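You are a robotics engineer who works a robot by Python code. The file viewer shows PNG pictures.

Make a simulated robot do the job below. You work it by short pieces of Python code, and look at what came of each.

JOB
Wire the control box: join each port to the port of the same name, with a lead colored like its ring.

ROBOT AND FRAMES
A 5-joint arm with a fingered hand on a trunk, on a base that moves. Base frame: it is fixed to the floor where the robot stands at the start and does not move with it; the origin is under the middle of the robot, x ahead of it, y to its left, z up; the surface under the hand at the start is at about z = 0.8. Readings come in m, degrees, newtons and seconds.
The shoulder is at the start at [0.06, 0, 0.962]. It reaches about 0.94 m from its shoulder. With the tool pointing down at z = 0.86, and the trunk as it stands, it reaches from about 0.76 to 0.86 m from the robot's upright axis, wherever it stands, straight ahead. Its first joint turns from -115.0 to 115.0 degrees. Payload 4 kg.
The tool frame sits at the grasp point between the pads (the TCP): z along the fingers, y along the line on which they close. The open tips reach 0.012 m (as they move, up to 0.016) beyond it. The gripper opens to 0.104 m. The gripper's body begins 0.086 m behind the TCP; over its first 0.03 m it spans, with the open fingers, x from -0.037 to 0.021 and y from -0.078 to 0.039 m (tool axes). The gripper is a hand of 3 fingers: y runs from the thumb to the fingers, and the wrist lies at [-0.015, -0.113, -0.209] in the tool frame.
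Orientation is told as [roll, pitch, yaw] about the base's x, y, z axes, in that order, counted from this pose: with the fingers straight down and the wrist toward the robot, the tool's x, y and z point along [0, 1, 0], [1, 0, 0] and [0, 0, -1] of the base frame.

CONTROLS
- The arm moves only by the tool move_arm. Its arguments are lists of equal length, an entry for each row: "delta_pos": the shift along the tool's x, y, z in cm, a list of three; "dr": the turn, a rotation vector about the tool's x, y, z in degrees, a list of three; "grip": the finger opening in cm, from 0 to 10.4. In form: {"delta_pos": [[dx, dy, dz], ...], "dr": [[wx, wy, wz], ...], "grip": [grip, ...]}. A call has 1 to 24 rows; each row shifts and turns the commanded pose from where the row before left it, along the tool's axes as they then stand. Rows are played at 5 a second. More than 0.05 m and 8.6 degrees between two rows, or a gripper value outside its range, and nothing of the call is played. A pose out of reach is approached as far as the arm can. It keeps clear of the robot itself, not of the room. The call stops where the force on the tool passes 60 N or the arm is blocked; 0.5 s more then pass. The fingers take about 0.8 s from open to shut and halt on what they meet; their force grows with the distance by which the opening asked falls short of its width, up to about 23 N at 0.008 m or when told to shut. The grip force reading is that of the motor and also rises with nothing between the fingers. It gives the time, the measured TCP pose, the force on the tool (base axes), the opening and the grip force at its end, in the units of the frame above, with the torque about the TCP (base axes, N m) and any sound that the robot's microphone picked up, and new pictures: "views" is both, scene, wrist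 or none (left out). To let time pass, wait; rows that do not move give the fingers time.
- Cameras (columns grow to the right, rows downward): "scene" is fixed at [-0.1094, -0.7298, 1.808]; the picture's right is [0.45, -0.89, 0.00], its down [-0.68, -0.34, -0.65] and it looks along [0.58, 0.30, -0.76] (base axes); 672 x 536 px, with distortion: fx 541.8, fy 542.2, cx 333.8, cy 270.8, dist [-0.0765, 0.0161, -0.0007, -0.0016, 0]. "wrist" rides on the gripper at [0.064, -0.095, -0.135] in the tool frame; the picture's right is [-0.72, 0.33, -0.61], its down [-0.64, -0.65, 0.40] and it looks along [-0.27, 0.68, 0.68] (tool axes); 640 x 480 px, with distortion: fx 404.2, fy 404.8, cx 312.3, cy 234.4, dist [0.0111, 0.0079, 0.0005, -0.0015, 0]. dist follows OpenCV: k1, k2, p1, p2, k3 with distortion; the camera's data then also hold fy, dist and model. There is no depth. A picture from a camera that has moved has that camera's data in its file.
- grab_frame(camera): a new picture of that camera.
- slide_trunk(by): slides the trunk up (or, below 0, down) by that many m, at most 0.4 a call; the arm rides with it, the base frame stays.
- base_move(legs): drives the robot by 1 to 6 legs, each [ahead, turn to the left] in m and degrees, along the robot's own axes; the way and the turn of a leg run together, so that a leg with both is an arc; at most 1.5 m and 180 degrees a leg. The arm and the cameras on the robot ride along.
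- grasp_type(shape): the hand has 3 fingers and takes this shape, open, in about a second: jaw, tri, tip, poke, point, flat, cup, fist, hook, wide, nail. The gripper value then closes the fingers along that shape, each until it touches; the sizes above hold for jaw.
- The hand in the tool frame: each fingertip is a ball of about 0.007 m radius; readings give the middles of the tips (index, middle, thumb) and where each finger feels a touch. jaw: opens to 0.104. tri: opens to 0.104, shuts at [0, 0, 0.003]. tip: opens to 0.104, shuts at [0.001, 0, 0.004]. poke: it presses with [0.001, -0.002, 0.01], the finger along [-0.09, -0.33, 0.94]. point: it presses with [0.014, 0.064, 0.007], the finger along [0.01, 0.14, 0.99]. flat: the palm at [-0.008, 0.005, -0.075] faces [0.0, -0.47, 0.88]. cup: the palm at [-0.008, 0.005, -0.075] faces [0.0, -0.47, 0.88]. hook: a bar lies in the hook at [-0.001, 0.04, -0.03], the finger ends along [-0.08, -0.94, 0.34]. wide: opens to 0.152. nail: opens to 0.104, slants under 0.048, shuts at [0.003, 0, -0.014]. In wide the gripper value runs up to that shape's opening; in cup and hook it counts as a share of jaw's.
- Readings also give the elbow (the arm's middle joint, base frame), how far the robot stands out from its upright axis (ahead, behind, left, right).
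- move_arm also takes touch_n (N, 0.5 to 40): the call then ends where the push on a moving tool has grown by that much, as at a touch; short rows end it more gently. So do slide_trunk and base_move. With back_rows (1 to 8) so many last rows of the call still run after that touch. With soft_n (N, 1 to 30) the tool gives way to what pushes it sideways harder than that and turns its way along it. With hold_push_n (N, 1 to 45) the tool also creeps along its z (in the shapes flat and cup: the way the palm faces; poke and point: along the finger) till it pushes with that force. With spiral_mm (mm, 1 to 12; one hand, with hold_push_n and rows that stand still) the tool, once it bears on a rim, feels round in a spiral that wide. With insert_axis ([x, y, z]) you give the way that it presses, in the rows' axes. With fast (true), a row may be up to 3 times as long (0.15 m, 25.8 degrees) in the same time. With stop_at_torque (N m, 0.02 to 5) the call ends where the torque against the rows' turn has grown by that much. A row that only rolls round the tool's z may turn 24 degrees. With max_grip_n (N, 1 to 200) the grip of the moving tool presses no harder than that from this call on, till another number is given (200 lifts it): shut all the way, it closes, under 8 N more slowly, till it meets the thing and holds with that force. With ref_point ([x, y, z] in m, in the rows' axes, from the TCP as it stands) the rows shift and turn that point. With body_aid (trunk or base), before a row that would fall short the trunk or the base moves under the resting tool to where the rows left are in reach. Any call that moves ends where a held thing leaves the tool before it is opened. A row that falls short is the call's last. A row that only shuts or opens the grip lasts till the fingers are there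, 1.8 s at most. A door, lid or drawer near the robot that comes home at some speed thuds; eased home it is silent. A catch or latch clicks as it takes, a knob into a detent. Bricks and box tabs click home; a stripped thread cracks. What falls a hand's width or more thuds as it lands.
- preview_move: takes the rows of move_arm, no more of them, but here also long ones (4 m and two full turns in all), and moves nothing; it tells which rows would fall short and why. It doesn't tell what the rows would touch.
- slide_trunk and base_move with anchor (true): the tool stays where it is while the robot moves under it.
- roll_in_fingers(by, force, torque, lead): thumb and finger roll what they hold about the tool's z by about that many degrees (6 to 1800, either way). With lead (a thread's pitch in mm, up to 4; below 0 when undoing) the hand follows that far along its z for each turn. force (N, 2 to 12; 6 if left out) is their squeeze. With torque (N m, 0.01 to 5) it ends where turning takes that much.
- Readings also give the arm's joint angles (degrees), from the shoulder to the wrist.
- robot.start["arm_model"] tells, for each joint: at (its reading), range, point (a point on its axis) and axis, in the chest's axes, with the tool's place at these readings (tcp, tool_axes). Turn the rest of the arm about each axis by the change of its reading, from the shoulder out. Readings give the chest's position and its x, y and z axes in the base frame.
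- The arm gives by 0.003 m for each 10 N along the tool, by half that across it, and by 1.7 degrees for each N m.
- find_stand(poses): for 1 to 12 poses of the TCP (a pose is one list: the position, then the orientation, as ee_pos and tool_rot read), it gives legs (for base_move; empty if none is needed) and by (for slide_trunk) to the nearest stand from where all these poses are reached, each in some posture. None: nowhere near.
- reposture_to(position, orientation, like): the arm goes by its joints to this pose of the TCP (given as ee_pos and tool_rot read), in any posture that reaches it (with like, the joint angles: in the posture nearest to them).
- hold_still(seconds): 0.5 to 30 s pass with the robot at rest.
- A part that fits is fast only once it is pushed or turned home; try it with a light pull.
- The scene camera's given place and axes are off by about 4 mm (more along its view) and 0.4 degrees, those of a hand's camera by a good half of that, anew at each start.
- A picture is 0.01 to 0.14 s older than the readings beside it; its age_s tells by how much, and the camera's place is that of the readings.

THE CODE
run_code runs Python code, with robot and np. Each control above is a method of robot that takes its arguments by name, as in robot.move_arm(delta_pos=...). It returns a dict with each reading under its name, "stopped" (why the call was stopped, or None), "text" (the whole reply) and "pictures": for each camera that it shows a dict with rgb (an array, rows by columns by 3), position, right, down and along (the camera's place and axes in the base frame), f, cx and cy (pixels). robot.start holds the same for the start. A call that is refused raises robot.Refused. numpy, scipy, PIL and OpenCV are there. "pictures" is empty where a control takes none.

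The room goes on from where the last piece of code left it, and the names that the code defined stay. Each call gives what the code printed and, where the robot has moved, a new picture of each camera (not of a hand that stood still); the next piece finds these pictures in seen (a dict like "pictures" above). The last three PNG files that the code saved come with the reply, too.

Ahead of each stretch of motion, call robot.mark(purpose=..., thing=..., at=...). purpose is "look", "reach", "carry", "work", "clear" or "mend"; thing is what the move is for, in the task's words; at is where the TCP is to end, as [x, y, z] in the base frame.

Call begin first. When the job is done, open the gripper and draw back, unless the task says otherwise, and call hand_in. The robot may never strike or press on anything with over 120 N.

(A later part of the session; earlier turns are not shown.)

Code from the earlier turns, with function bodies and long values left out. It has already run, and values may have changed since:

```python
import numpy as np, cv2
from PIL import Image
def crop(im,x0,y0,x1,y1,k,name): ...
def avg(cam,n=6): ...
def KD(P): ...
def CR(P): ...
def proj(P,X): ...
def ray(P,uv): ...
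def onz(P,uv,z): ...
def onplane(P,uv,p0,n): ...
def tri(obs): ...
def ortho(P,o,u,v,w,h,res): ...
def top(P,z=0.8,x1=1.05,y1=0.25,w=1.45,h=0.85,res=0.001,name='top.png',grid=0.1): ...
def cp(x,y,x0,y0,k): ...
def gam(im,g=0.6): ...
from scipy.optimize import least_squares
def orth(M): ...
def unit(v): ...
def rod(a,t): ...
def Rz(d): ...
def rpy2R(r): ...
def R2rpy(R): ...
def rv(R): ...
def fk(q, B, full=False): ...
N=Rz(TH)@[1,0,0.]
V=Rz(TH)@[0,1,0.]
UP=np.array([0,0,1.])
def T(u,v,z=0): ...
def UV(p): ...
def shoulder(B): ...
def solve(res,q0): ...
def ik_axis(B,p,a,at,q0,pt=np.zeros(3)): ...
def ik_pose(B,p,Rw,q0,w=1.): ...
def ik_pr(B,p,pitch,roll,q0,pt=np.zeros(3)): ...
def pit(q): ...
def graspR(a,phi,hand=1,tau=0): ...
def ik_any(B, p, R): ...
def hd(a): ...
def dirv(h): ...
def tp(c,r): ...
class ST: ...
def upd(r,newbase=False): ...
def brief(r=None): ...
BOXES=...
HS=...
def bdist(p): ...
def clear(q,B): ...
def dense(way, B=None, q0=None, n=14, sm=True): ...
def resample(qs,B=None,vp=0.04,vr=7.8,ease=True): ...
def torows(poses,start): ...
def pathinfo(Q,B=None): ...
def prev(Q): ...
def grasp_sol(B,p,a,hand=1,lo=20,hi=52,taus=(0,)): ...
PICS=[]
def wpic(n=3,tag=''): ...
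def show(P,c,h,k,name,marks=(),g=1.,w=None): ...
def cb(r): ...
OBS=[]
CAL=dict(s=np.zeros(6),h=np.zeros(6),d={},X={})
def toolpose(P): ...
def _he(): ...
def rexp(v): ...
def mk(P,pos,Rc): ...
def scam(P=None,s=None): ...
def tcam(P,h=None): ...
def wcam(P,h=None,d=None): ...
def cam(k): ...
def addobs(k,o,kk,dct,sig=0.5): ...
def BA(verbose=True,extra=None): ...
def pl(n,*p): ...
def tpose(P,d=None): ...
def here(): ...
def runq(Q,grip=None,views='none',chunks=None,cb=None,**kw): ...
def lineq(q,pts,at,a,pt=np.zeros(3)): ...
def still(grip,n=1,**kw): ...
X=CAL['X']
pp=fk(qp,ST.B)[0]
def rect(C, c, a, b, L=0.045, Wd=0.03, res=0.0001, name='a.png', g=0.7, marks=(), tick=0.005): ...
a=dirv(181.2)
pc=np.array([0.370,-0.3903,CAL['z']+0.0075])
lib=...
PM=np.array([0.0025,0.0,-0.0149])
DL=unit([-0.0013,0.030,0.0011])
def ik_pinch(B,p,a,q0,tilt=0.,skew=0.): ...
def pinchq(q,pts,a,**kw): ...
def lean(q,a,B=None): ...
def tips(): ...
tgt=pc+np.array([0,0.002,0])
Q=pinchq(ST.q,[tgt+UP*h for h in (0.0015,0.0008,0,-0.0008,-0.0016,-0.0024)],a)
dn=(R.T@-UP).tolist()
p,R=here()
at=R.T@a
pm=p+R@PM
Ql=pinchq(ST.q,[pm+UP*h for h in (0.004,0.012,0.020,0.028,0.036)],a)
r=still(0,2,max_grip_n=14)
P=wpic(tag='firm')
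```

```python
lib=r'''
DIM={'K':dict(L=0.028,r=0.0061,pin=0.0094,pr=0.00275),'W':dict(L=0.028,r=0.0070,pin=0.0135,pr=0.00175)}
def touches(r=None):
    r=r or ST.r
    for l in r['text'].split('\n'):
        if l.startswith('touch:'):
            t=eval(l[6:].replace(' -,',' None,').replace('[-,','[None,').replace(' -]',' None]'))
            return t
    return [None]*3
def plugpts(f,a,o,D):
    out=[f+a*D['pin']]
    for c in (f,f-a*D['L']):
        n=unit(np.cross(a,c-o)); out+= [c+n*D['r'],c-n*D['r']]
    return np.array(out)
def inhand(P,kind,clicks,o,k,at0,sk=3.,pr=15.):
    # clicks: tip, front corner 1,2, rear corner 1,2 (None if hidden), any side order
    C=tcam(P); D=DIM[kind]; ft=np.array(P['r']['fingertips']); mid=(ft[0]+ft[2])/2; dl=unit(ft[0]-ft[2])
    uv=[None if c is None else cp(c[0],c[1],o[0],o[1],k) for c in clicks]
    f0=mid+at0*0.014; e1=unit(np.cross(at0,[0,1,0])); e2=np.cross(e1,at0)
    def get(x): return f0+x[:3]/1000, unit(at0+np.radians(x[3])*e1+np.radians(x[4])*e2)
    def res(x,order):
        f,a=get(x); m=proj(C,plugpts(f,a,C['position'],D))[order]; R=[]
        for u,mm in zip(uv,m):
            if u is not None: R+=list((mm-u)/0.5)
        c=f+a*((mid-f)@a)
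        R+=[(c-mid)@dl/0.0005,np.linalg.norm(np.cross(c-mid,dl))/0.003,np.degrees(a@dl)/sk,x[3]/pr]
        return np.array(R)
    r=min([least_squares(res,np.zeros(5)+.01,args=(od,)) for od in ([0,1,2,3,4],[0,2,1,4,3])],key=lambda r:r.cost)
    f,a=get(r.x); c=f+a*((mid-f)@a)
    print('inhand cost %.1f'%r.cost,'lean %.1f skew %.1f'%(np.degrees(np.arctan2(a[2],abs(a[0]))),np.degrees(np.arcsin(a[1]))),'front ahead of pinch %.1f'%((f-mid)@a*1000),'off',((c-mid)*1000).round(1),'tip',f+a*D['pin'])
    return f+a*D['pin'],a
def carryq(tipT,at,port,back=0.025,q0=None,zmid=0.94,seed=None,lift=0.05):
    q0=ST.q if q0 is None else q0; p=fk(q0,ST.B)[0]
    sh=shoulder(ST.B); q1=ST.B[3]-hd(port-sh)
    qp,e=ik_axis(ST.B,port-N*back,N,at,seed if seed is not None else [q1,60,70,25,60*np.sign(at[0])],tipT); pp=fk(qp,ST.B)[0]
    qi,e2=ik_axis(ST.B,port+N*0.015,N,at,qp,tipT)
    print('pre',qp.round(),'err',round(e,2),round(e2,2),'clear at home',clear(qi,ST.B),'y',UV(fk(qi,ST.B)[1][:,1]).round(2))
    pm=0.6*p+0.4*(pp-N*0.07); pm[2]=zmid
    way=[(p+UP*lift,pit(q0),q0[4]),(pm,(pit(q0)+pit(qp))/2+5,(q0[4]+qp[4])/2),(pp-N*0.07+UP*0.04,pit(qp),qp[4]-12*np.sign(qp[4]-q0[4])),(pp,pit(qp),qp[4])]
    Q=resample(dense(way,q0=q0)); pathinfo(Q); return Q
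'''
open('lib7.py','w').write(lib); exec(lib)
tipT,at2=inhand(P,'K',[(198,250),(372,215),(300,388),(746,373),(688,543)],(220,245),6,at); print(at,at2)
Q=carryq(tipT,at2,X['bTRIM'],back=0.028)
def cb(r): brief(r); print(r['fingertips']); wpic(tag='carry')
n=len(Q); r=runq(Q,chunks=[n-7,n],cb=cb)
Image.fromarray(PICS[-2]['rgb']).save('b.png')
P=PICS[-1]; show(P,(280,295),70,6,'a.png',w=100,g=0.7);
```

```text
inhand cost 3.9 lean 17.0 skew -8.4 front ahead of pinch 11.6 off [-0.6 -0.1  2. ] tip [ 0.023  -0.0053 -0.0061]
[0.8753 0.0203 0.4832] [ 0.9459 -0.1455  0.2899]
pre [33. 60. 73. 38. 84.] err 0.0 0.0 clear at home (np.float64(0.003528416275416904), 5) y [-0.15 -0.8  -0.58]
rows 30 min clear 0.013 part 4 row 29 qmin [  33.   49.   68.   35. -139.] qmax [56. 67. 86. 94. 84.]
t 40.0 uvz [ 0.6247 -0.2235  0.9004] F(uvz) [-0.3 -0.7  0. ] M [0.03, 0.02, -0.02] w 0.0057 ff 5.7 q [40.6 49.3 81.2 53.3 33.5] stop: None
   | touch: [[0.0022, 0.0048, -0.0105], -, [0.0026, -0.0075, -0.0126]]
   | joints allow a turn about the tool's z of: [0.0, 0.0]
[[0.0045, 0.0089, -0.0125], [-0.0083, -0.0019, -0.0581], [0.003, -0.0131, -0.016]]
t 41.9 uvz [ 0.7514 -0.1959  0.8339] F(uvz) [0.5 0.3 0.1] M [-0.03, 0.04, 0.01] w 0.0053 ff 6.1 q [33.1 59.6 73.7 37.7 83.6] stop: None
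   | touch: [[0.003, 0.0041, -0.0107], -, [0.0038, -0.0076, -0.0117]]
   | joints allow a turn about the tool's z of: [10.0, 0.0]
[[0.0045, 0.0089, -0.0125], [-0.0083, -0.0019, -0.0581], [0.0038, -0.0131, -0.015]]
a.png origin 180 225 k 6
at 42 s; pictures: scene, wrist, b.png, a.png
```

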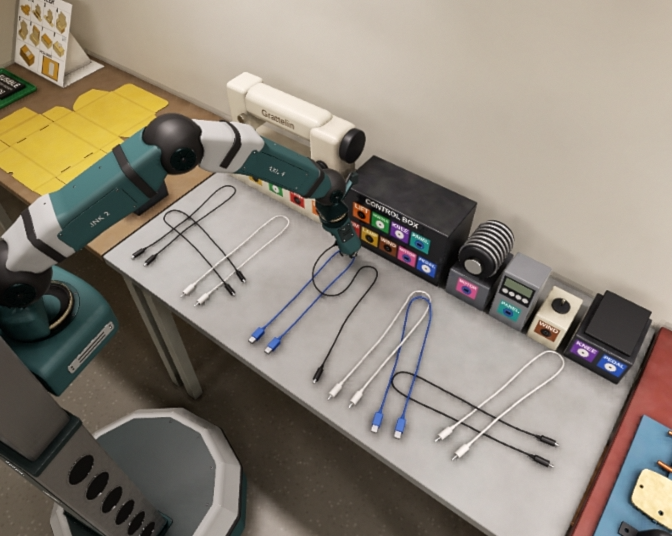

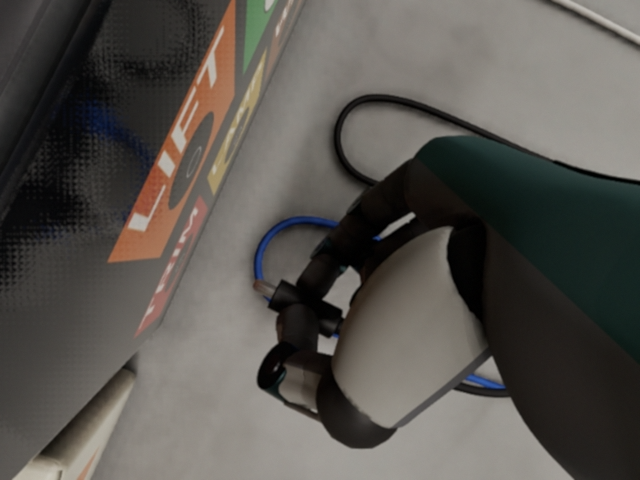

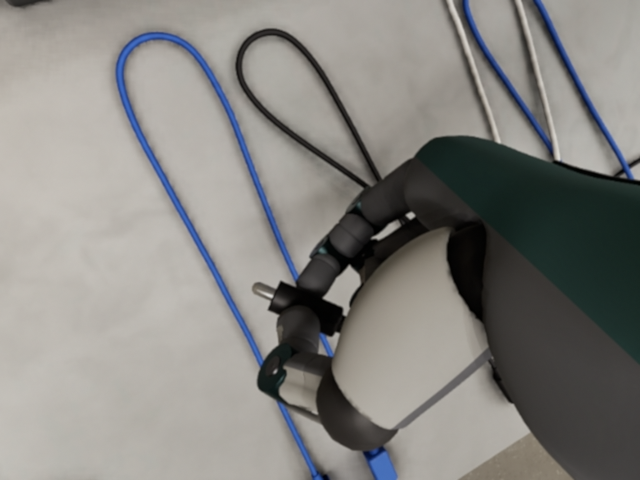

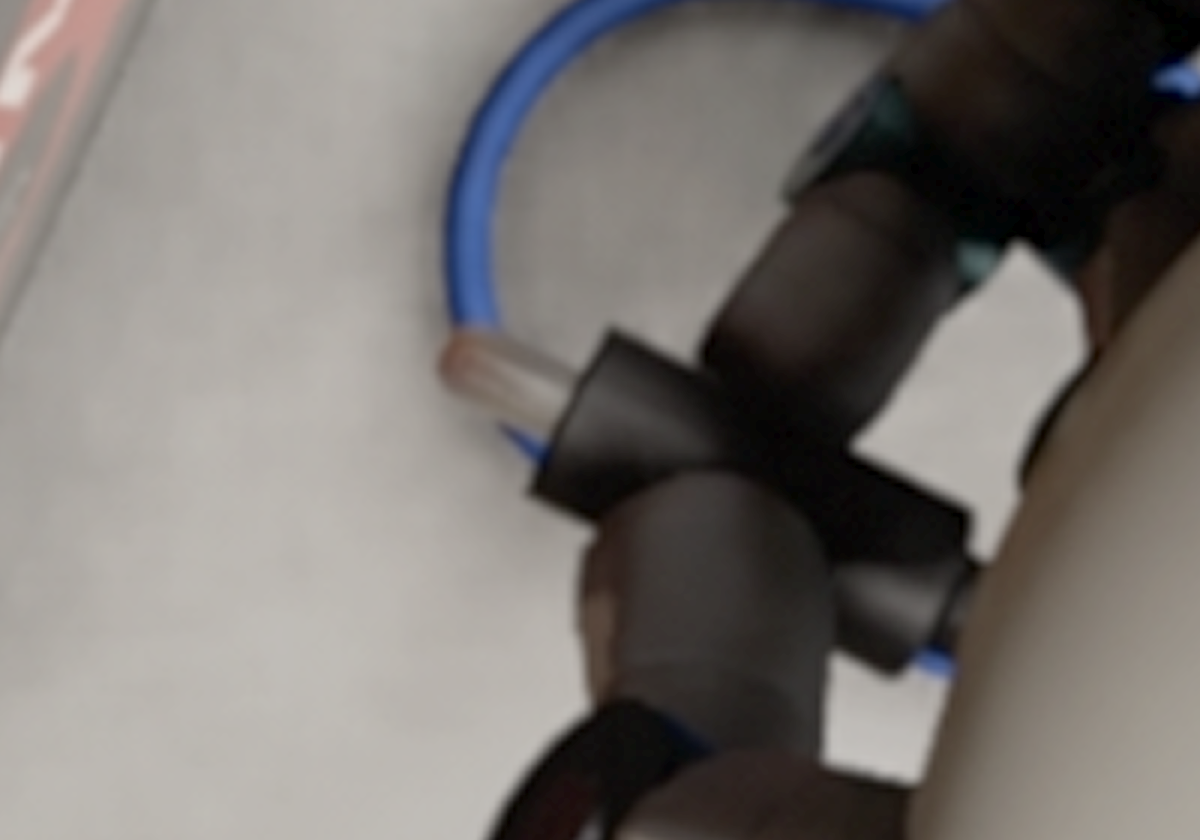

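```python
lib=r'''
def inhand(P,kind,clicks,o,k,at0,pr=5.,draw=None):
    C=tcam(P); D=DIM[kind]; ft=np.array(P['r']['fingertips']); mid=(ft[0]+ft[2])/2; dl=unit(ft[0]-ft[2])
    uv=[None if c is None else cp(c[0],c[1],o[0],o[1],k) for c in clicks]
    f0=mid+at0*0.014; e1=unit(np.cross(at0,[0,1,0])); e2=np.cross(e1,at0)
    def get(x): return f0+x[:3]/1000, unit(at0+np.radians(x[3])*e1+np.radians(x[4])*e2)
    def res(x,order):
        f,a=get(x); m=proj(C,plugpts(f,a,C['position'],D))[order]; R=[]
        for u,mm in zip(uv,m):
            if u is not None: R+=list((mm-u)/0.5)
        c=f+a*((mid-f)@a)
        R+=[(c-mid)@dl/0.0005,np.linalg.norm(np.cross(c-mid,dl))/0.003,x[4]/pr*1.3,x[3]/pr]
        return np.array(R)
    r=min([least_squares(res,np.zeros(5)+.01,args=(od,)) for od in ([0,1,2,3,4],[0,2,1,4,3])],key=lambda r:r.cost)
    f,a=get(r.x); c=f+a*((mid-f)@a)
    print('inhand cost %.1f'%r.cost,'lean %.1f skew %.1f'%(np.degrees(np.arctan2(a[2],abs(a[0]))),np.degrees(np.arcsin(a[1]))),'front ahead of pinch %.1f'%((f-mid)@a*1000),'off',((c-mid)*1000).round(1),'tip',f+a*D['pin'],'res',r.fun.round(1))
    return f+a*D['pin'],a
'''
open('lib8.py','w').write(lib); exec(lib)
ids={P_['tag']:P_ for P_ in PICS}
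for pr in (5,50):
  inhand(ids['grip2'],'K',[(214,235),(385,200),(310,365),(757,374),(700,530)],(220,245),6,at,pr)
  inhand(ids['firm'],'K',[(198,250),(372,215),(300,388),(746,373),(688,543)],(220,245),6,at,pr)
  tipT,at2=inhand(P,'K',[(438,355),(612,328),(530,493),(970,512),(895,677)],(180,225),6,at,pr)
S=avg('scene',4); show(S,(350,225),50,9,'b.png',w=55,g=0.6);
C=wcam(P); c=(X['bTRIM']+X['bNEEDLE'])/2
rect(C,c,-V,UP,L=0.085,Wd=0.085,res=0.0002,marks=[X[k] for k in X if k[0]=='b'],tick=0.01);
show(P,(190,190),110,5,'c.png',w=90,g=0.7,marks=proj(C,[X[k] for k in X if k[0]=='b']));
```

```text
inhand cost 20.1 lean 21.6 skew -3.9 front ahead of pinch 12.0 off [-1.1  0.6  2.9] tip [ 0.0222 -0.0022 -0.0042] res [ 0.3 -1.9 -0.7  0.1 -0.6  2.3  2.4 -2.8 -1.5  2.6  1.7  1.  -1.3 -1.5]
inhand cost 8.8 lean 19.2 skew -7.0 front ahead of pinch 11.7 off [-0.8  0.1  2.4] tip [ 0.0227 -0.0045 -0.0049] res [ 0.6 -0.6 -1.1 -0.  -0.9  0.7  1.8 -0.5 -0.5  0.6  0.9  0.8 -2.2 -2. ]
inhand cost 16.3 lean 32.9 skew 6.9 front ahead of pinch 13.3 off [-2.1  0.5  3.1] tip [0.021  0.0011 0.0016] res [ 2.2 -0.9 -2.6  0.5 -2.4  0.1  1.9 -1.   0.5  1.5  1.5  1.2  1.5  0.8]
inhand cost 17.1 lean 18.2 skew -6.1 front ahead of pinch 11.8 off [-0.8  0.3  2.5] tip [ 0.0227 -0.0033 -0.0059] res [ 0.5 -1.8 -0.2  0.1 -0.2  2.7  1.9 -3.  -2.   2.2  1.   0.9 -0.2 -0.2]
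inhand cost 3.4 lean 16.5 skew -8.7 front ahead of pinch 11.7 off [-0.6 -0.2  1.9] tip [ 0.0231 -0.0055 -0.0064] res [ 0.9 -0.5 -0.5 -0.1 -0.5  1.1  1.2 -0.8 -1.   0.3  0.1  0.7 -0.3 -0.3]
inhand cost 14.5 lean 34.3 skew 7.9 front ahead of pinch 13.3 off [-1.9  0.3  2.8] tip [0.0208 0.0013 0.0017] res [ 2.7 -0.7 -2.5  0.6 -2.3  0.1  1.7 -1.3  0.1  1.5  1.1  1.1  0.2  0.1]
b.png origin 295 175 k 9
a.png centre px 425.0 425.0 mm/px 0.2
c.png origin 100 80 k 5
at 42 s; pictures: b.png, a.png, c.png
```

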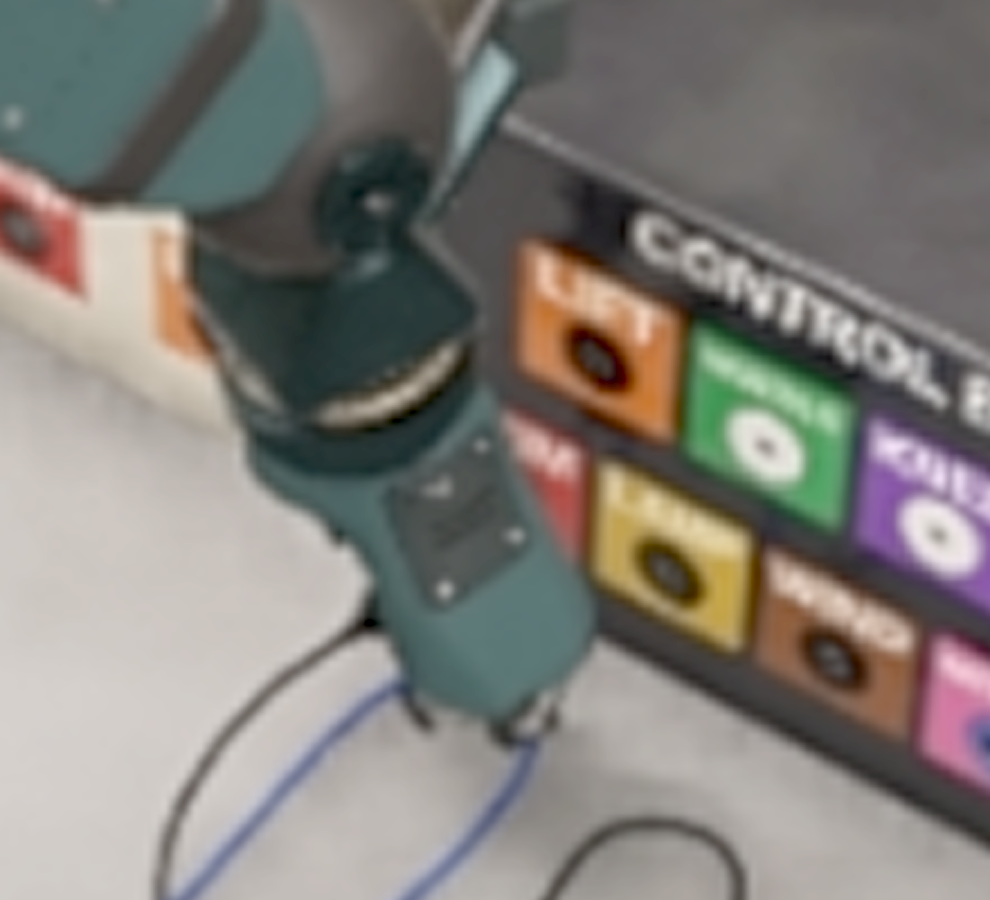

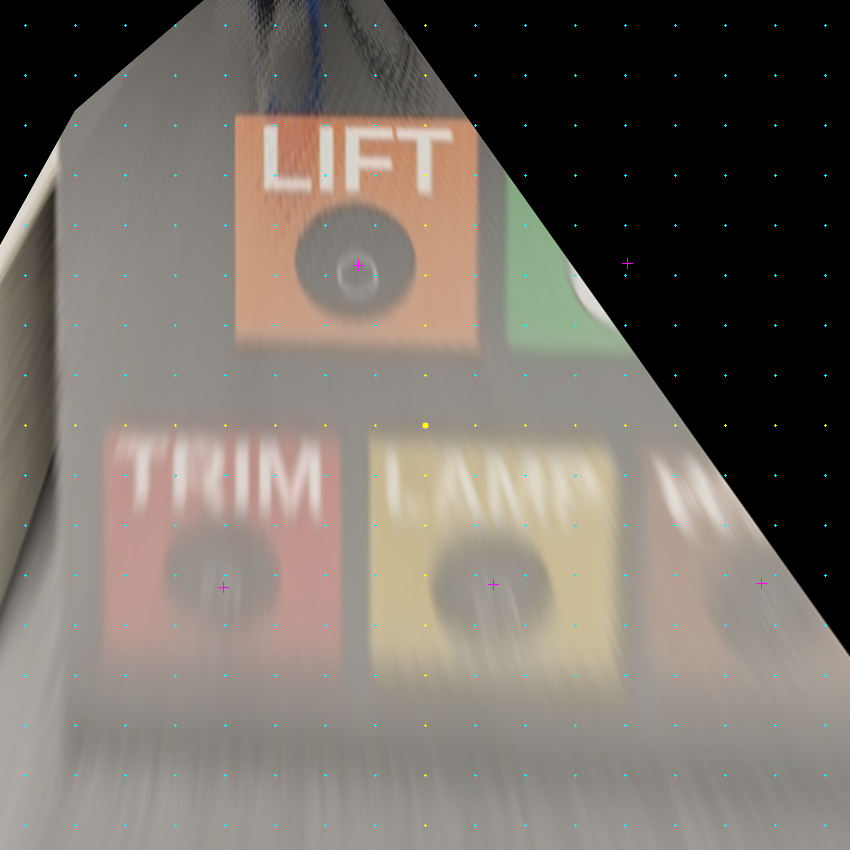

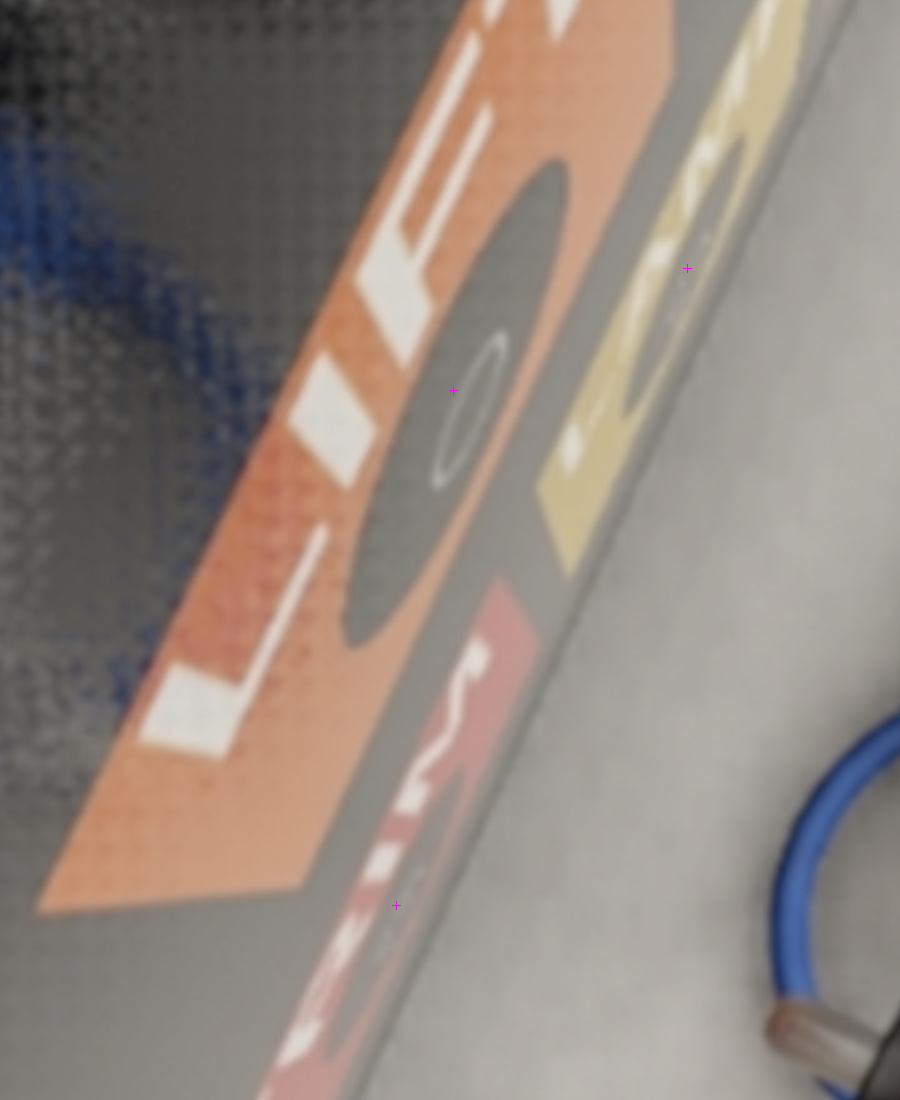

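```python
lib=r'''
from scipy.ndimage import map_coordinates, gaussian_filter
def cylsamples(f,a,o,D,mid=True,rear=True):
    L,r,pr=D['L'],D['r'],D['pr']; P=[];Nn=[];tag=[]
    ts=np.r_[np.linspace(.05,.24,6),np.linspace(.74,.95,6)] if not mid else np.linspace(.05,.95,18)
    for t in ts:
        c=f-a*L*t; w=o-c; w=w-a*(w@a); d=np.linalg.norm(w); w/=d; n=np.cross(a,w); ca=r/d
        for s_ in (1,-1): P.append(c+r*(s_*n*np.sqrt(1-ca*ca)+w*ca)); Nn.append(s_*n); tag.append(0)
    for c,sg in ((f,1),(f-a*L,-1)):
        if sg<0 and not rear: continue
        w=o-c; see=(w@a)*sg>0; w=unit(w-a*(w@a)); n=np.cross(a,w)
        for y in np.linspace(-.86,.86,19)*r:
            if sg<0 and abs(y)<0.0042: continue
            if sg>0 and abs(abs(y)-pr)<0.0006: continue
            if sg>0 and abs(y)<pr and see: P.append(c+n*y+w*np.sqrt(pr*pr-y*y))
            else: P.append(c+n*y+w*np.sqrt(r*r-y*y)*(-1 if see else 1))
            Nn.append(a*sg); tag.append(1 if sg>0 else 2)
    return np.array(P),np.array(Nn),np.array(tag)
def edges(img,uv,nv,rng,pol=0):
    s_=np.arange(-rng-1,rng+1.01,0.25); xy=uv[:,None,:]+s_[None,:,None]*nv[:,None,:]
    I=np.stack([map_coordinates(img[...,c],[xy[...,1],xy[...,0]],order=3,mode='nearest') for c in range(3)],-1)
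    G=(I[:,8:]-I[:,:-8])/2; sc_=s_[4:-4]
    g=np.linalg.norm(G,axis=2)/1.73
    if pol: g=g*(np.sign(G.sum(2))==pol)
    i=np.argmax(g*np.exp(-.5*(sc_/(rng*1.2))**2),1); ok=(i>0)&(i<len(sc_)-1); i=np.clip(i,1,len(sc_)-2); k=np.arange(len(uv))
    y0,y1,y2=g[k,i-1],g[k,i],g[k,i+1]; off=sc_[i]+0.25*np.clip(0.5*(y0-y2)/(y0-2*y1+y2-1e-9),-2,2)
    return off,y1*ok
def edgefit(C,samp,x0,prior,pol=0,name=None,rngs=(4,2.5,1.5,1.5),gmin=4,k=6,hw=(60,80)):
    img=gaussian_filter(C['rgb'].astype(float),(.5,.5,0)); x=np.array(x0,float)
    for rng in rngs:
        P,Nn,tag=samp(x); uv=proj(C,P); nv=proj(C,P+Nn*1e-4)-uv; nv/=np.linalg.norm(nv,axis=1)[:,None]
        off,g=edges(img,uv,nv,rng,pol); E=uv+nv*off[:,None]; w=np.clip((g-gmin)/10,0,1)/0.25
        w*=(uv[:,0]>2)&(uv[:,0]<C['rgb'].shape[1]-3)&(uv[:,1]>2)&(uv[:,1]<C['rgb'].shape[0]-3)
        def res(x):
            e=(((proj(C,samp(x)[0])-E)*nv).sum(1)+x[-1])*w
            sc_=1.5 if rng<2 else 4.
            e=np.sign(e)*sc_*np.sqrt(np.log1p((e/sc_)**2))
            return np.r_[e,prior(x),x[-1]/0.3]
        r=least_squares(res,x,diff_step=None,x_scale=1.); x=r.x
    sd=np.sqrt(np.diag(np.linalg.pinv(r.jac.T@r.jac)))
    uv=proj(C,samp(x)[0]); e=((uv-E)*nv).sum(1)+x[-1]; good=(w>1)&(abs(e)<.6)
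    im=None
    if name is not None:
        c=uv.mean(0); im=show(C,c,hw[0],k,None,w=hw[1],g=.7); o=np.array([int(round(c[0]-hw[1])),int(round(c[1]-hw[0]))])
        for u,gd in zip(uv,good): cv2.circle(im,tuple(np.round((u-o)*k+(k-1)/2).astype(int).tolist()),1,(0,255,0) if gd else (255,0,0),-1)
        if name: Image.fromarray(im).save(name); print(name,'origin',o,'k',k)
    return x,sd,good,tag,im
def inhand2(P,kind,tip0,at0,name=None,pr=8.,rngs=(5,3,1.5,1.5)):
    C=tcam(P); D=DIM[kind]; ft=np.array(P['r']['fingertips']); mid=(ft[0]+ft[2])/2; dl=unit(ft[0]-ft[2])
    f0=tip0-at0*D['pin']; e1=unit(np.cross(at0,[0,1,0])); e2=np.cross(e1,at0)
    def get(x): return f0+x[:3]/1000, unit(at0+np.radians(x[3])*e1+np.radians(x[4])*e2)
    def prior(x):
        f,a=get(x); c=f+a*((mid-f)@a); return np.r_[(c-mid)@dl/0.0005,np.cross(c-mid,dl)/0.004,x[3]/pr,x[4]/pr]
    x,sd,good,tag,im=edgefit(C,lambda x:cylsamples(*get(x),C['position'],D,mid=False),np.zeros(6),prior,pol=1 if kind=='K' else 0,name=name,rngs=rngs)
    f,a=get(x); c=f+a*((mid-f)@a)
    print('inhand lean %.1f skew %.1f'%(np.degrees(np.arctan2(a[2],abs(a[0]))),np.degrees(np.arcsin(a[1]))),'sd',sd.round(1),'ahead %.1f'%((f-mid)@a*1000),'off',((c-mid)*1000).round(1),'tip',f+a*D['pin'],'good',[f'{good[tag==t].sum()}/{(tag==t).sum()}' for t in range(3)],'bias %.2f'%x[-1])
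    return f+a*D['pin'],a
def ontable(P,kind,f0,a0,name=None,rngs=(6,3,1.5,1.5),C=None):
    C=C or wcam(P); D=DIM[kind]; h0=hd(a0); f0=np.r_[f0[:2],CAL['z']+D['r']]
    def get(x): return f0+x[:3]/1000, unit(dirv(h0+x[3])+UP*np.radians(x[4]))
    x,sd,good,tag,im=edgefit(C,lambda x:cylsamples(*get(x),C['position'],D),np.zeros(6),lambda x:np.r_[x[2]/0.3,x[4]/1.5,x[:2]/10,x[3]/15],pol=1 if kind=='K' else 0,name=name,rngs=rngs)
    f,a=get(x); print('ontable front',f,'hd %.1f pitch %.1f'%(hd(a),x[4]),'sd',sd.round(1),'good',[f'{good[tag==t].sum()}/{(tag==t).sum()}' for t in range(3)],'bias %.2f'%x[-1])
    a[2]=0; return f,unit(a)
'''
open('lib9.py','w').write(lib); exec(lib)
t0=np.array([0.022,-0.0015,-0.002])
ontable(ids['touch2'],'K',np.array([0.356,-0.3906,0]),dirv(181),name='a.png')
inhand2(ids['grip2'],'K',t0,at)
inhand2(ids['lift2'],'K',t0,at)
inhand2(ids['firm'],'K',t0,at,name='b.png')
inhand2(PICS[-2],'K',t0,at)
tipT,at2=inhand2(PICS[-1],'K',t0,at,name='c.png')
```

```text
a.png origin [217 252] k 6
ontable front [ 0.3563 -0.3907  0.8068] hd -178.6 pitch -0.2 sd [0.1 0.2 0.3 0.7 0.9 0.1] good ['23/36', '15/15', '0/4'] bias 0.23
inhand lean 29.8 skew 1.3 sd [0.3 0.4 0.5 1.2 0.8 0.1] ahead 11.9 off [-0.1 -1.1  0.2] tip [ 0.0219 -0.0019 -0.0042] good ['10/24', '15/15', '4/4'] bias 0.22
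inhand lean 27.5 skew -1.5 sd [0.3 0.5 0.6 1.1 0.7 0.1] ahead 12.9 off [-0.5 -0.   1. ] tip [ 0.0215 -0.0028 -0.0027] good ['20/24', '15/15', '0/4'] bias 0.08
b.png origin [219 245] k 6
inhand lean 27.0 skew -1.5 sd [0.3 0.4 0.6 1.1 0.7 0.1] ahead 11.8 off [-1. -0.  2.] tip [ 0.0216 -0.0027 -0.0025] good ['21/24', '15/15', '0/4'] bias 0.11
inhand lean 26.4 skew -0.7 sd [0.3 0.5 0.6 1.1 0.7 0.1] ahead 12.2 off [-1.1 -0.4  2.3] tip [ 0.022  -0.0028 -0.0023] good ['21/24', '15/15', '0/4'] bias 0.09
c.png origin [218 245] k 6
inhand lean 24.6 skew 2.4 sd [0.3 0.5 0.6 1.1 0.7 0.1] ahead 11.8 off [-0.9 -0.3  2.1] tip [ 0.0225 -0.0015 -0.0028] good ['19/24', '15/15', '0/4'] bias 0.14
at 42 s; pictures: a.png, b.png, c.png
```

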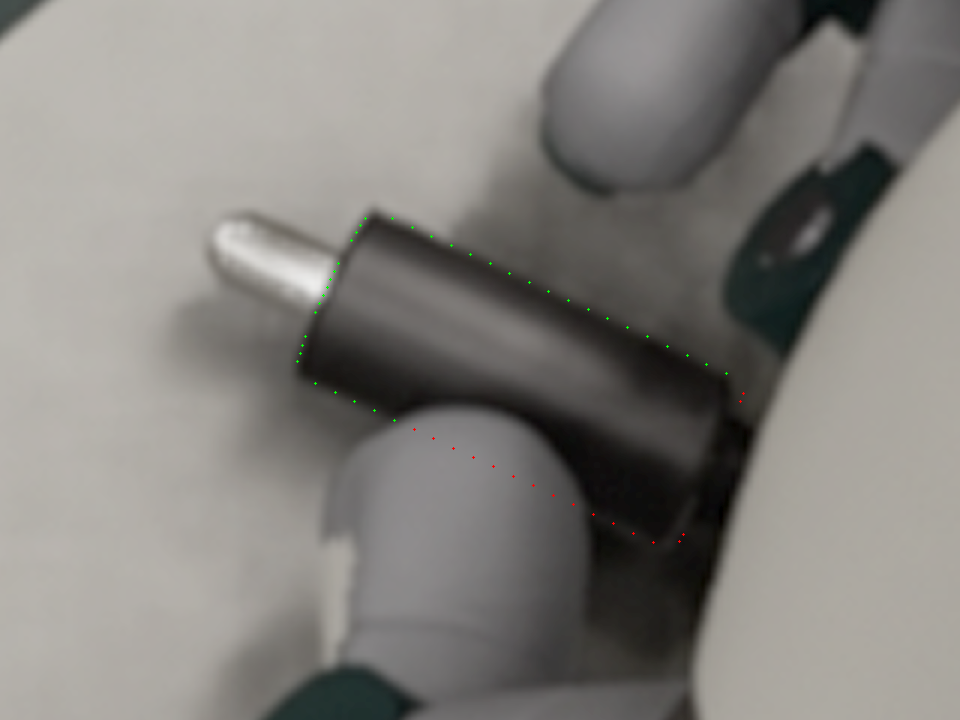

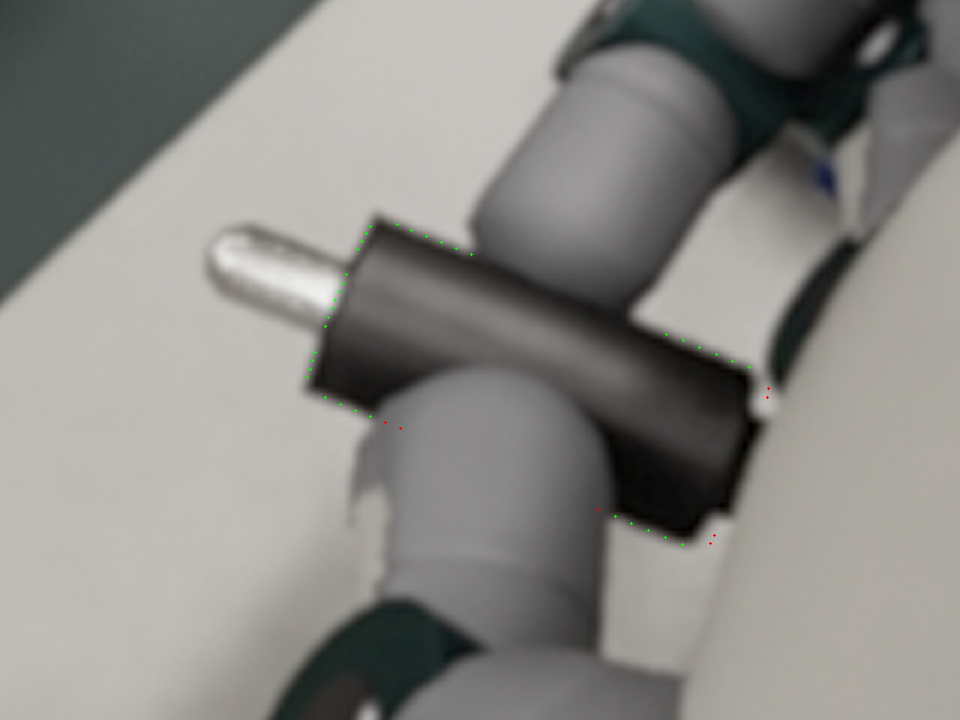

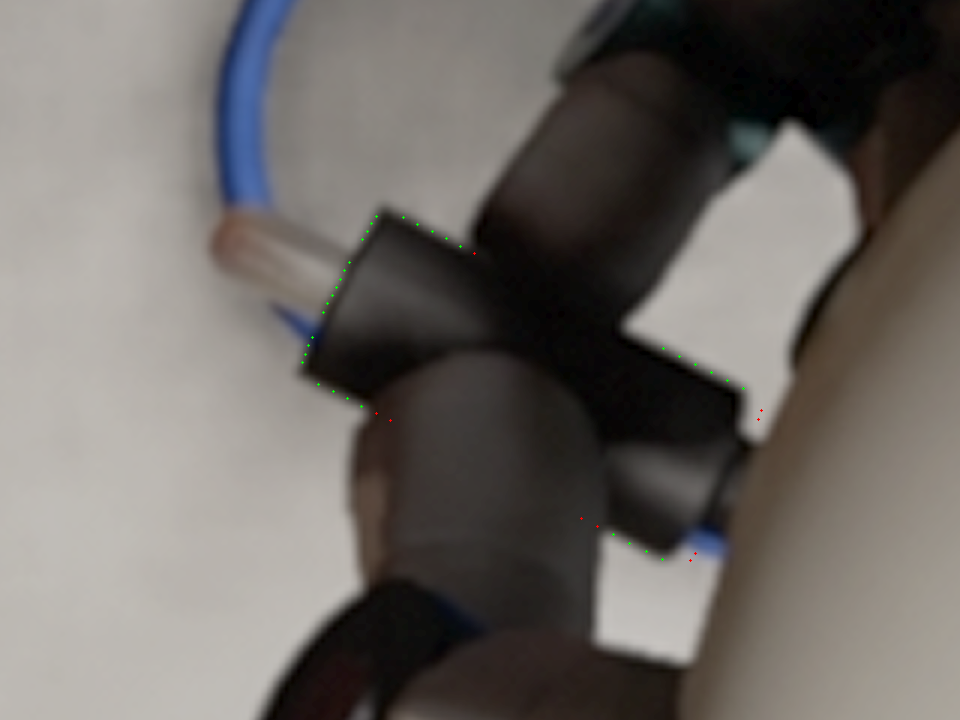

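```python
lib=r'''
def ringobs(k,name,R=0.012,draw=False,X0=None,minfrac=0.6):
    # finds the ring's centre in picture k on the face plane, adds it as an observation
    C=cam(k); c=CAL['X'][name] if X0 is None else X0; uv=proj(C,c)[0]; H,Wd=C['rgb'].shape[:2]
    if (c-C['position'])@C['along']<0.03 or not(8<uv[0]<Wd-8 and 8<uv[1]<H-8): return None
    img=gaussian_filter(C['rgb'].astype(float),(.5,.5,0)); th=np.linspace(0,2*np.pi,40,endpoint=False); dirs=np.outer(np.cos(th),V)+np.outer(np.sin(th),UP)
    x=np.zeros(3); small=np.linalg.norm(proj(C,c+V*R)-uv)<8
    for rng in ((2,1.2,1) if small else (5,2.5,1.5)):
        pts=lambda x: c+V*x[0]/1000+UP*x[1]/1000+dirs*R
        u=proj(C,pts(x)); t=np.roll(u,-1,0)-np.roll(u,1,0); nv=np.c_[t[:,1],-t[:,0]]; nv/=np.linalg.norm(nv,axis=1)[:,None]; nv*=np.sign(((u-u.mean(0))*nv).sum(1))[:,None]
        off,g=edges(img,u,nv,rng); E=u+nv*off[:,None]; w=np.clip((g-3)/8,0,1)
        f=lambda x: np.r_[(((proj(C,pts(x))-E)*nv).sum(1)+x[2])*w,x[2]*1.]
        r=least_squares(f,x,loss='cauchy',f_scale=0.4); x=r.x
    good=((abs(r.fun[:-1])<0.5)&(w>.3)).mean(); uv2=proj(C,c+V*x[0]/1000+UP*x[1]/1000)[0]
    if good>=minfrac:
        OBS[:]=[o for o in OBS if not(o[0]==k and o[1]==name)]; OBS.append((k,name,uv2,0.25 if small else 0.4))
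    return name,(uv2-uv).round(1).tolist(),round(good,2),round(x[2],2)
def portcons(Xd,z):
    # ports lie on one upright plane; those of one row at one height
    b=[n for n in Xd if n[0]=='b']; P=np.array([UV(Xd[n]) for n in b]); A=np.c_[np.ones(len(b)),P[:,1]]
    R=list((P[:,0]-A@np.linalg.lstsq(A,P[:,0],rcond=None)[0])/0.0002)
    for row in (('bTRIM','bLAMP','bWIND','bMOTOR','bPEDAL'),('bLIFT','bNEEDLE','bKNEE','bPANEL')):
        Z=np.array([UV(Xd[n]) for n in row]); R+=list((Z[:,2]-Z[:,2].mean())/0.0002); d=np.diff(Z[:,1]); R+=list((d-d.mean())/0.0003)
    R+=[(Xd[n][2]-Xd['bTRIM'][2])/0.002 for n in Xd if n[0]=='d']
    R+=[(Xd[n]-Xd['bTRIM'])@N/0.004 for n in Xd if n[0]=='d']
    return np.array(R)
'''
open('lib10.py','w').write(lib); exec(lib)
k=PICS[-1]['id']
for n_ in ['bLIFT','bTRIM','bLAMP','bWIND']: print(ringobs(k,n_))
for kk in ('s',3,0):
    print(kk,[ringobs(kk,n_) for n_ in X if n_[0] in 'bd'])
BA(extra=portcons); X=CAL['X']
for n_ in sorted(X):
    if n_[0] in 'bd': print(n_,UV(X[n_]),CAL['sd'][n_].round(1))
print(hd(X['bTRIM']-X['bPEDAL'])-90)
```

```text
('bLIFT', [1.4, 3.3], np.float64(0.72), np.float64(0.45))
('bTRIM', [0.1, 1.2], np.float64(0.52), np.float64(0.13))
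('bLAMP', [-0.9, 1.7], np.float64(0.88), np.float64(-0.02))
('bWIND', [-2.3, 6.2], np.float64(0.45), np.float64(1.17))
s [('bKNEE', [-0.0, 0.5], np.float64(1.0), np.float64(-0.16)), ('bLAMP', [-0.1, 0.1], np.float64(1.0), np.float64(-0.13)), ('bLIFT', [-0.2, -0.1], np.float64(1.0), np.float64(-0.13)), ('bMOTOR', [0.2, -0.4], np.float64(0.75), np.float64(-0.28)), ('bNEEDLE', [-0.0, 0.3], np.float64(1.0), np.float64(-0.18)), ('bPANEL', [0.2, -1.3], np.float64(0.68), np.float64(-0.32)), ('bPEDAL', [-0.1, 0.4], np.float64(1.0), np.float64(-0.11)), ('bTRIM', [-0.1, -0.2], np.float64(0.9), np.float64(-0.06)), ('bWIND', [0.2, 0.0], np.float64(0.92), np.float64(0.03)), ('dLIFT', [-0.1, 0.4], np.float64(0.98), np.float64(0.04)), ('dMOTOR', [-0.3, -0.3], np.float64(0.78), np.float64(-0.06))]
3 [('bKNEE', [0.3, 0.0], np.float64(1.0), np.float64(-0.16)), ('bLAMP', [-0.1, -0.2], np.float64(1.0), np.float64(-0.23)), ('bLIFT', [0.1, -0.1], np.float64(0.98), np.float64(-0.26)), ('bMOTOR', [-0.2, 1.0], np.float64(0.55), np.float64(0.9)), ('bNEEDLE', [0.2, -0.4], np.float64(1.0), np.float64(-0.18)), ('bPANEL', [1.2, 0.5], np.float64(0.45), np.float64(1.4)), ('bPEDAL', [-0.2, -0.0], np.float64(0.95), np.float64(-0.06)), ('bTRIM', [0.2, -0.3], np.float64(0.78), np.float64(-0.14)), ('bWIND', [0.3, -0.4], np.float64(0.8), np.float64(-0.03)), None, ('dMOTOR', [0.4, -0.2], np.float64(0.75), np.float64(-0.09))]
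0 [('bKNEE', [0.5, 0.3], np.float64(0.95), np.float64(-0.1)), ('bLAMP', [0.4, 0.0], np.float64(1.0), np.float64(-0.17)), ('bLIFT', [0.4, 0.3], np.float64(1.0), np.float64(-0.09)), ('bMOTOR', [-5.9, -3.1], np.float64(0.38), np.float64(-0.55)), ('bNEEDLE', [0.5, -0.1], np.float64(0.9), np.float64(-0.19)), ('bPANEL', [-5.2, -2.7], np.float64(0.52), np.float64(-0.12)), ('bPEDAL', [0.1, 0.3], np.float64(0.95), np.float64(0.06)), ('bTRIM', [0.7, 0.1], np.float64(0.85), np.float64(-0.04)), ('bWIND', [3.1, -4.2], np.float64(0.57), np.float64(-0.87)), None, ('dMOTOR', [-3.4, -1.3], np.float64(0.15), np.float64(0.03))]
cost 41.44450275547371 n 320 s [-7.19  1.03  1.38 -0.1   0.33 -0.  ] h [-0.53  1.78  0.55  0.08 -0.3   0.19] sd h [0.71 0.66 0.98 0.09 0.1  0.14] z 800.9 1.4
s 41 rms 0.35 worst bPANEL [-0.3  1.2] [0.]
0 6 rms 0.07 worst bLAMP [-0.1  0. ] [ 0.19  0.25  0.05  0.01 -0.02  0.02]
1 23 rms 0.26 worst K3b.f [ 0.6 -0.5] [ 0.6  -0.55 -0.37 -0.04 -0.03  0.06]
2 17 rms 0.43 worst K3a.f [-1.3 -0. ] [-0.49 -0.26  0.47 -0.02  0.03 -0.03]
3 10 rms 0.09 worst bWIND [-0.2  0.2] [-0.32  0.11 -0.28  0.02  0.03 -0.01]
4 6 rms 0.29 worst K3b.r [-0.6 -0.1] [ 0.2   0.5   0.01 -0.    0.   -0.02]
14 2 rms 0.04 worst bLAMP [ 0.1 -0. ] [ 0.   -0.09  0.08 -0.    0.01 -0.  ]
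bKNEE [ 0.801  -0.3347  0.909 ] [0.7 0.7 1.8]
bLAMP [ 0.8016 -0.2535  0.8444] [0.7 0.6 2. ]
bLIFT [ 0.8018 -0.2265  0.9091] [0.7 0.6 1.8]
bMOTOR [ 0.8009 -0.3615  0.8444] [0.7 0.8 2. ]
bNEEDLE [ 0.8014 -0.2806  0.909 ] [0.7 0.7 1.8]
bPANEL [ 0.8008 -0.3888  0.9092] [0.7 0.9 1.8]
bPEDAL [ 0.8004 -0.4155  0.8443] [0.7 0.9 2. ]
bTRIM [ 0.802  -0.1995  0.8444] [0.8 0.6 2. ]
bWIND [ 0.8013 -0.3076  0.8444] [0.7 0.7 2. ]
dLIFT [ 0.8026 -0.0974  0.8437] [1.8 1.2 2.7]
dMOTOR [ 0.8004 -0.5231  0.8452] [0.9 1.1 2.1]
-10.23180909386899
at 42 s; pictures: none, as the robot has not moved
```

```python
TH=-10.2; N=Rz(TH)@[1,0,0.]; V=Rz(TH)@[0,1,0.]
for n_ in sorted(X):
    if n_[0] in 'bd': print(n_,UV(X[n_]))
FU=UV(X['bTRIM'])[0]
BOXES[0]=(FU,0.96,-0.446,-0.16,0.976); BOXES[1]=(FU,0.97,-0.135,0.255,0.888)
port=X['bTRIM']
qi,e=ik_axis(ST.B,port+N*0.0094,N,at2,ST.q,tipT); print(qi,e,clear(qi,ST.B)); P_,R_=fk(qi,ST.B); print([UV(P_+R_@c_).round(3) for c_,_ in HS])
qp,e=ik_axis(ST.B,port-N*0.006,N,at2,ST.q,tipT)
Q=resample(dense([(fk(qp,ST.B)[0],pit(qp),qp[4])]),vp=0.008,vr=4); pathinfo(Q)
if clear(qi,ST.B)[0]>0.008:
    r=runq(Q); brief(); P=wpic(tag='pre'); tipT,at2=inhand2(P,'K',tipT,at2)
    p,R=here(); print('tip-port',UV(p+R@tipT-port)*1000,'axis',UV(R@at2))
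    C=wcam(P); show(P,(262,290),60,6,'a.png',w=90,g=0.7,marks=proj(C,[port,p+R@tipT,port+V*.012,port-V*.012]));
```

```text
bKNEE [ 0.8033 -0.3291  0.909 ]
bLAMP [ 0.8034 -0.2479  0.8444]
bLIFT [ 0.8034 -0.2209  0.9091]
bMOTOR [ 0.8034 -0.3559  0.8444]
bNEEDLE [ 0.8033 -0.275   0.909 ]
bPANEL [ 0.8035 -0.3832  0.9092]
bPEDAL [ 0.8033 -0.4099  0.8443]
bTRIM [ 0.8034 -0.1939  0.8444]
bWIND [ 0.8034 -0.302   0.8444]
dLIFT [ 0.8033 -0.0918  0.8437]
dMOTOR [ 0.804  -0.5175  0.8452]
[31.8434 60.0278 76.7834 20.5625 80.1721] 2.549363686434884e-13 (np.float64(0.01367410069765464), 6)
[array([ 0.688, -0.188,  1.047]), array([ 0.713, -0.198,  0.982]), array([ 0.739, -0.202,  0.938]), array([ 0.745, -0.24 ,  0.905]), array([ 0.792, -0.183,  1.01 ]), array([ 0.771, -0.183,  0.889]), array([ 0.77 , -0.243,  0.852])]
rows 5 min clear 0.015 part 4 row 0 qmin [32. 58. 75. 18. 80.] qmax [33. 59. 81. 35. 83.]
t 43.3 uvz [ 0.7795 -0.1877  0.8314] F(uvz) [ 0.4 -0.1 -0.9] M [0.03, 0.01, -0.01] w 0.0052 ff 6.1 q [32.1 58.2 80.8 18.4 80. ] stop: None
   | touch: [[0.0036, 0.004, -0.0096], -, [0.0035, -0.0079, -0.0127]]
   | joints allow a turn about the tool's z of: [20.0, 0.0]
inhand lean 20.9 skew -0.4 sd [0.2 0.4 0.5 0.5 0.3 0.1] ahead 13.0 off [-1.7  0.9  4.6] tip [ 0.0228 -0.0014 -0.0015] good ['21/24', '15/15', '0/4'] bias 0.27
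tip-port [-3.687   2.9291 -1.7785] axis [0.9967 0.0101 0.0806]
a.png origin 172 230 k 6
at 43 s; pictures: scene, wrist, a.png
```

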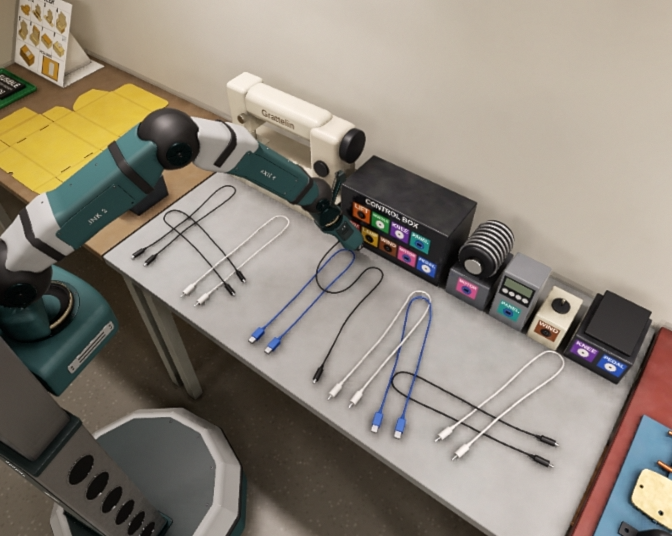

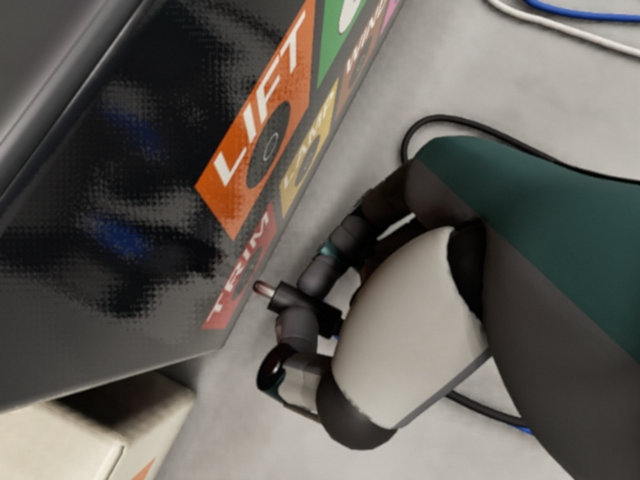

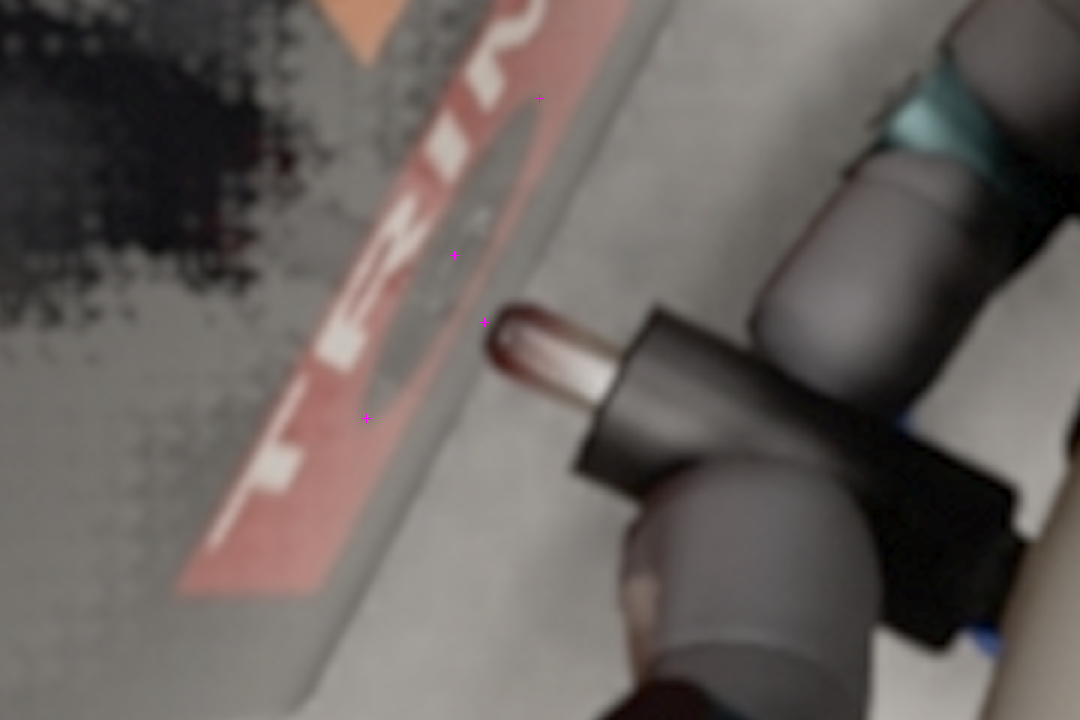

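```python
for t_,a_ in ((np.array([0.0225,-0.0015,-0.0028]),unit([0.89,0.04,0.45])),(np.array([0.0225,-0.0015,-0.0028]),unit([0.86,0.08,0.51]))):
    inhand2(P,'K',t_,a_,name='a.png')
print(ST.r['fingertips'],tips())
for d in ([0,0,0],[100,0,0],[0,100,0]):
    print(robot.preview_move(delta_pos=[d],dr=[[0,0,0]],grip=[0])['text'])
print(here()[1].T, ST.p, here()[0], fk(ST.q,ST.B)[0], fk(Q[-1],ST.B)[0])
```

```text
a.png origin [217 246] k 6
inhand lean 24.6 skew 2.2 sd [0.3 0.5 0.6 1.1 0.7 0.1] ahead 12.9 off [-1.5  0.   3.2] tip [ 0.0223 -0.0013 -0.0016] good ['20/24', '15/15', '0/4'] bias 0.20
a.png origin [217 246] k 6
inhand lean 24.7 skew 2.3 sd [0.3 0.5 0.6 1.1 0.7 0.1] ahead 12.9 off [-1.5  0.   3.2] tip [ 0.0223 -0.0013 -0.0016] good ['20/24', '15/15', '0/4'] bias 0.20
[[0.0033, 0.0088, -0.0133], [-0.0083, -0.0019, -0.0581], [0.0038, -0.0131, -0.015]] [[ 0.7295 -0.3364  0.8393]
 [ 0.6986 -0.3408  0.8751]
 [ 0.7316 -0.3184  0.8518]]
every row is in reach
fingertips at the last pose, as now bent (base frame): [[0.728, -0.337, 0.839], [0.697, -0.342, 0.875], [0.731, -0.32, 0.852]]
would fall short: row 1 (row 1: the arm is stretched; short by 0.859 m and 0.0 degrees; no clear posture reaches the last pose from here; with body_aid the robot looks for a place from which the rows are in reach)
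fingertips at the last pose, as now bent (base frame): [[1.591, -0.67, 1.22], [1.56, -0.674, 1.256], [1.593, -0.652, 1.233]]
would fall short: row 1 (row 1: the arm can't take that pose from this posture; short by 0.913 m and 2.0 degrees; no clear posture reaches the last pose from here; with body_aid the robot looks for a place from which the rows are in reach)
fingertips at the last pose, as now bent (base frame): [[0.622, -1.194, 0.334], [0.59, -1.198, 0.37], [0.624, -1.176, 0.347]]
[[ 0.8628 -0.3345  0.379 ]
 [-0.112  -0.8576 -0.502 ]
 [ 0.4929  0.3907 -0.7774]] [ 0.7339 -0.3228  0.8314] [ 0.7342 -0.3225  0.8321] [ 0.7342 -0.3228  0.8326] [ 0.7322 -0.3248  0.8329]
at 43 s; pictures: scene, wrist, a.png
```

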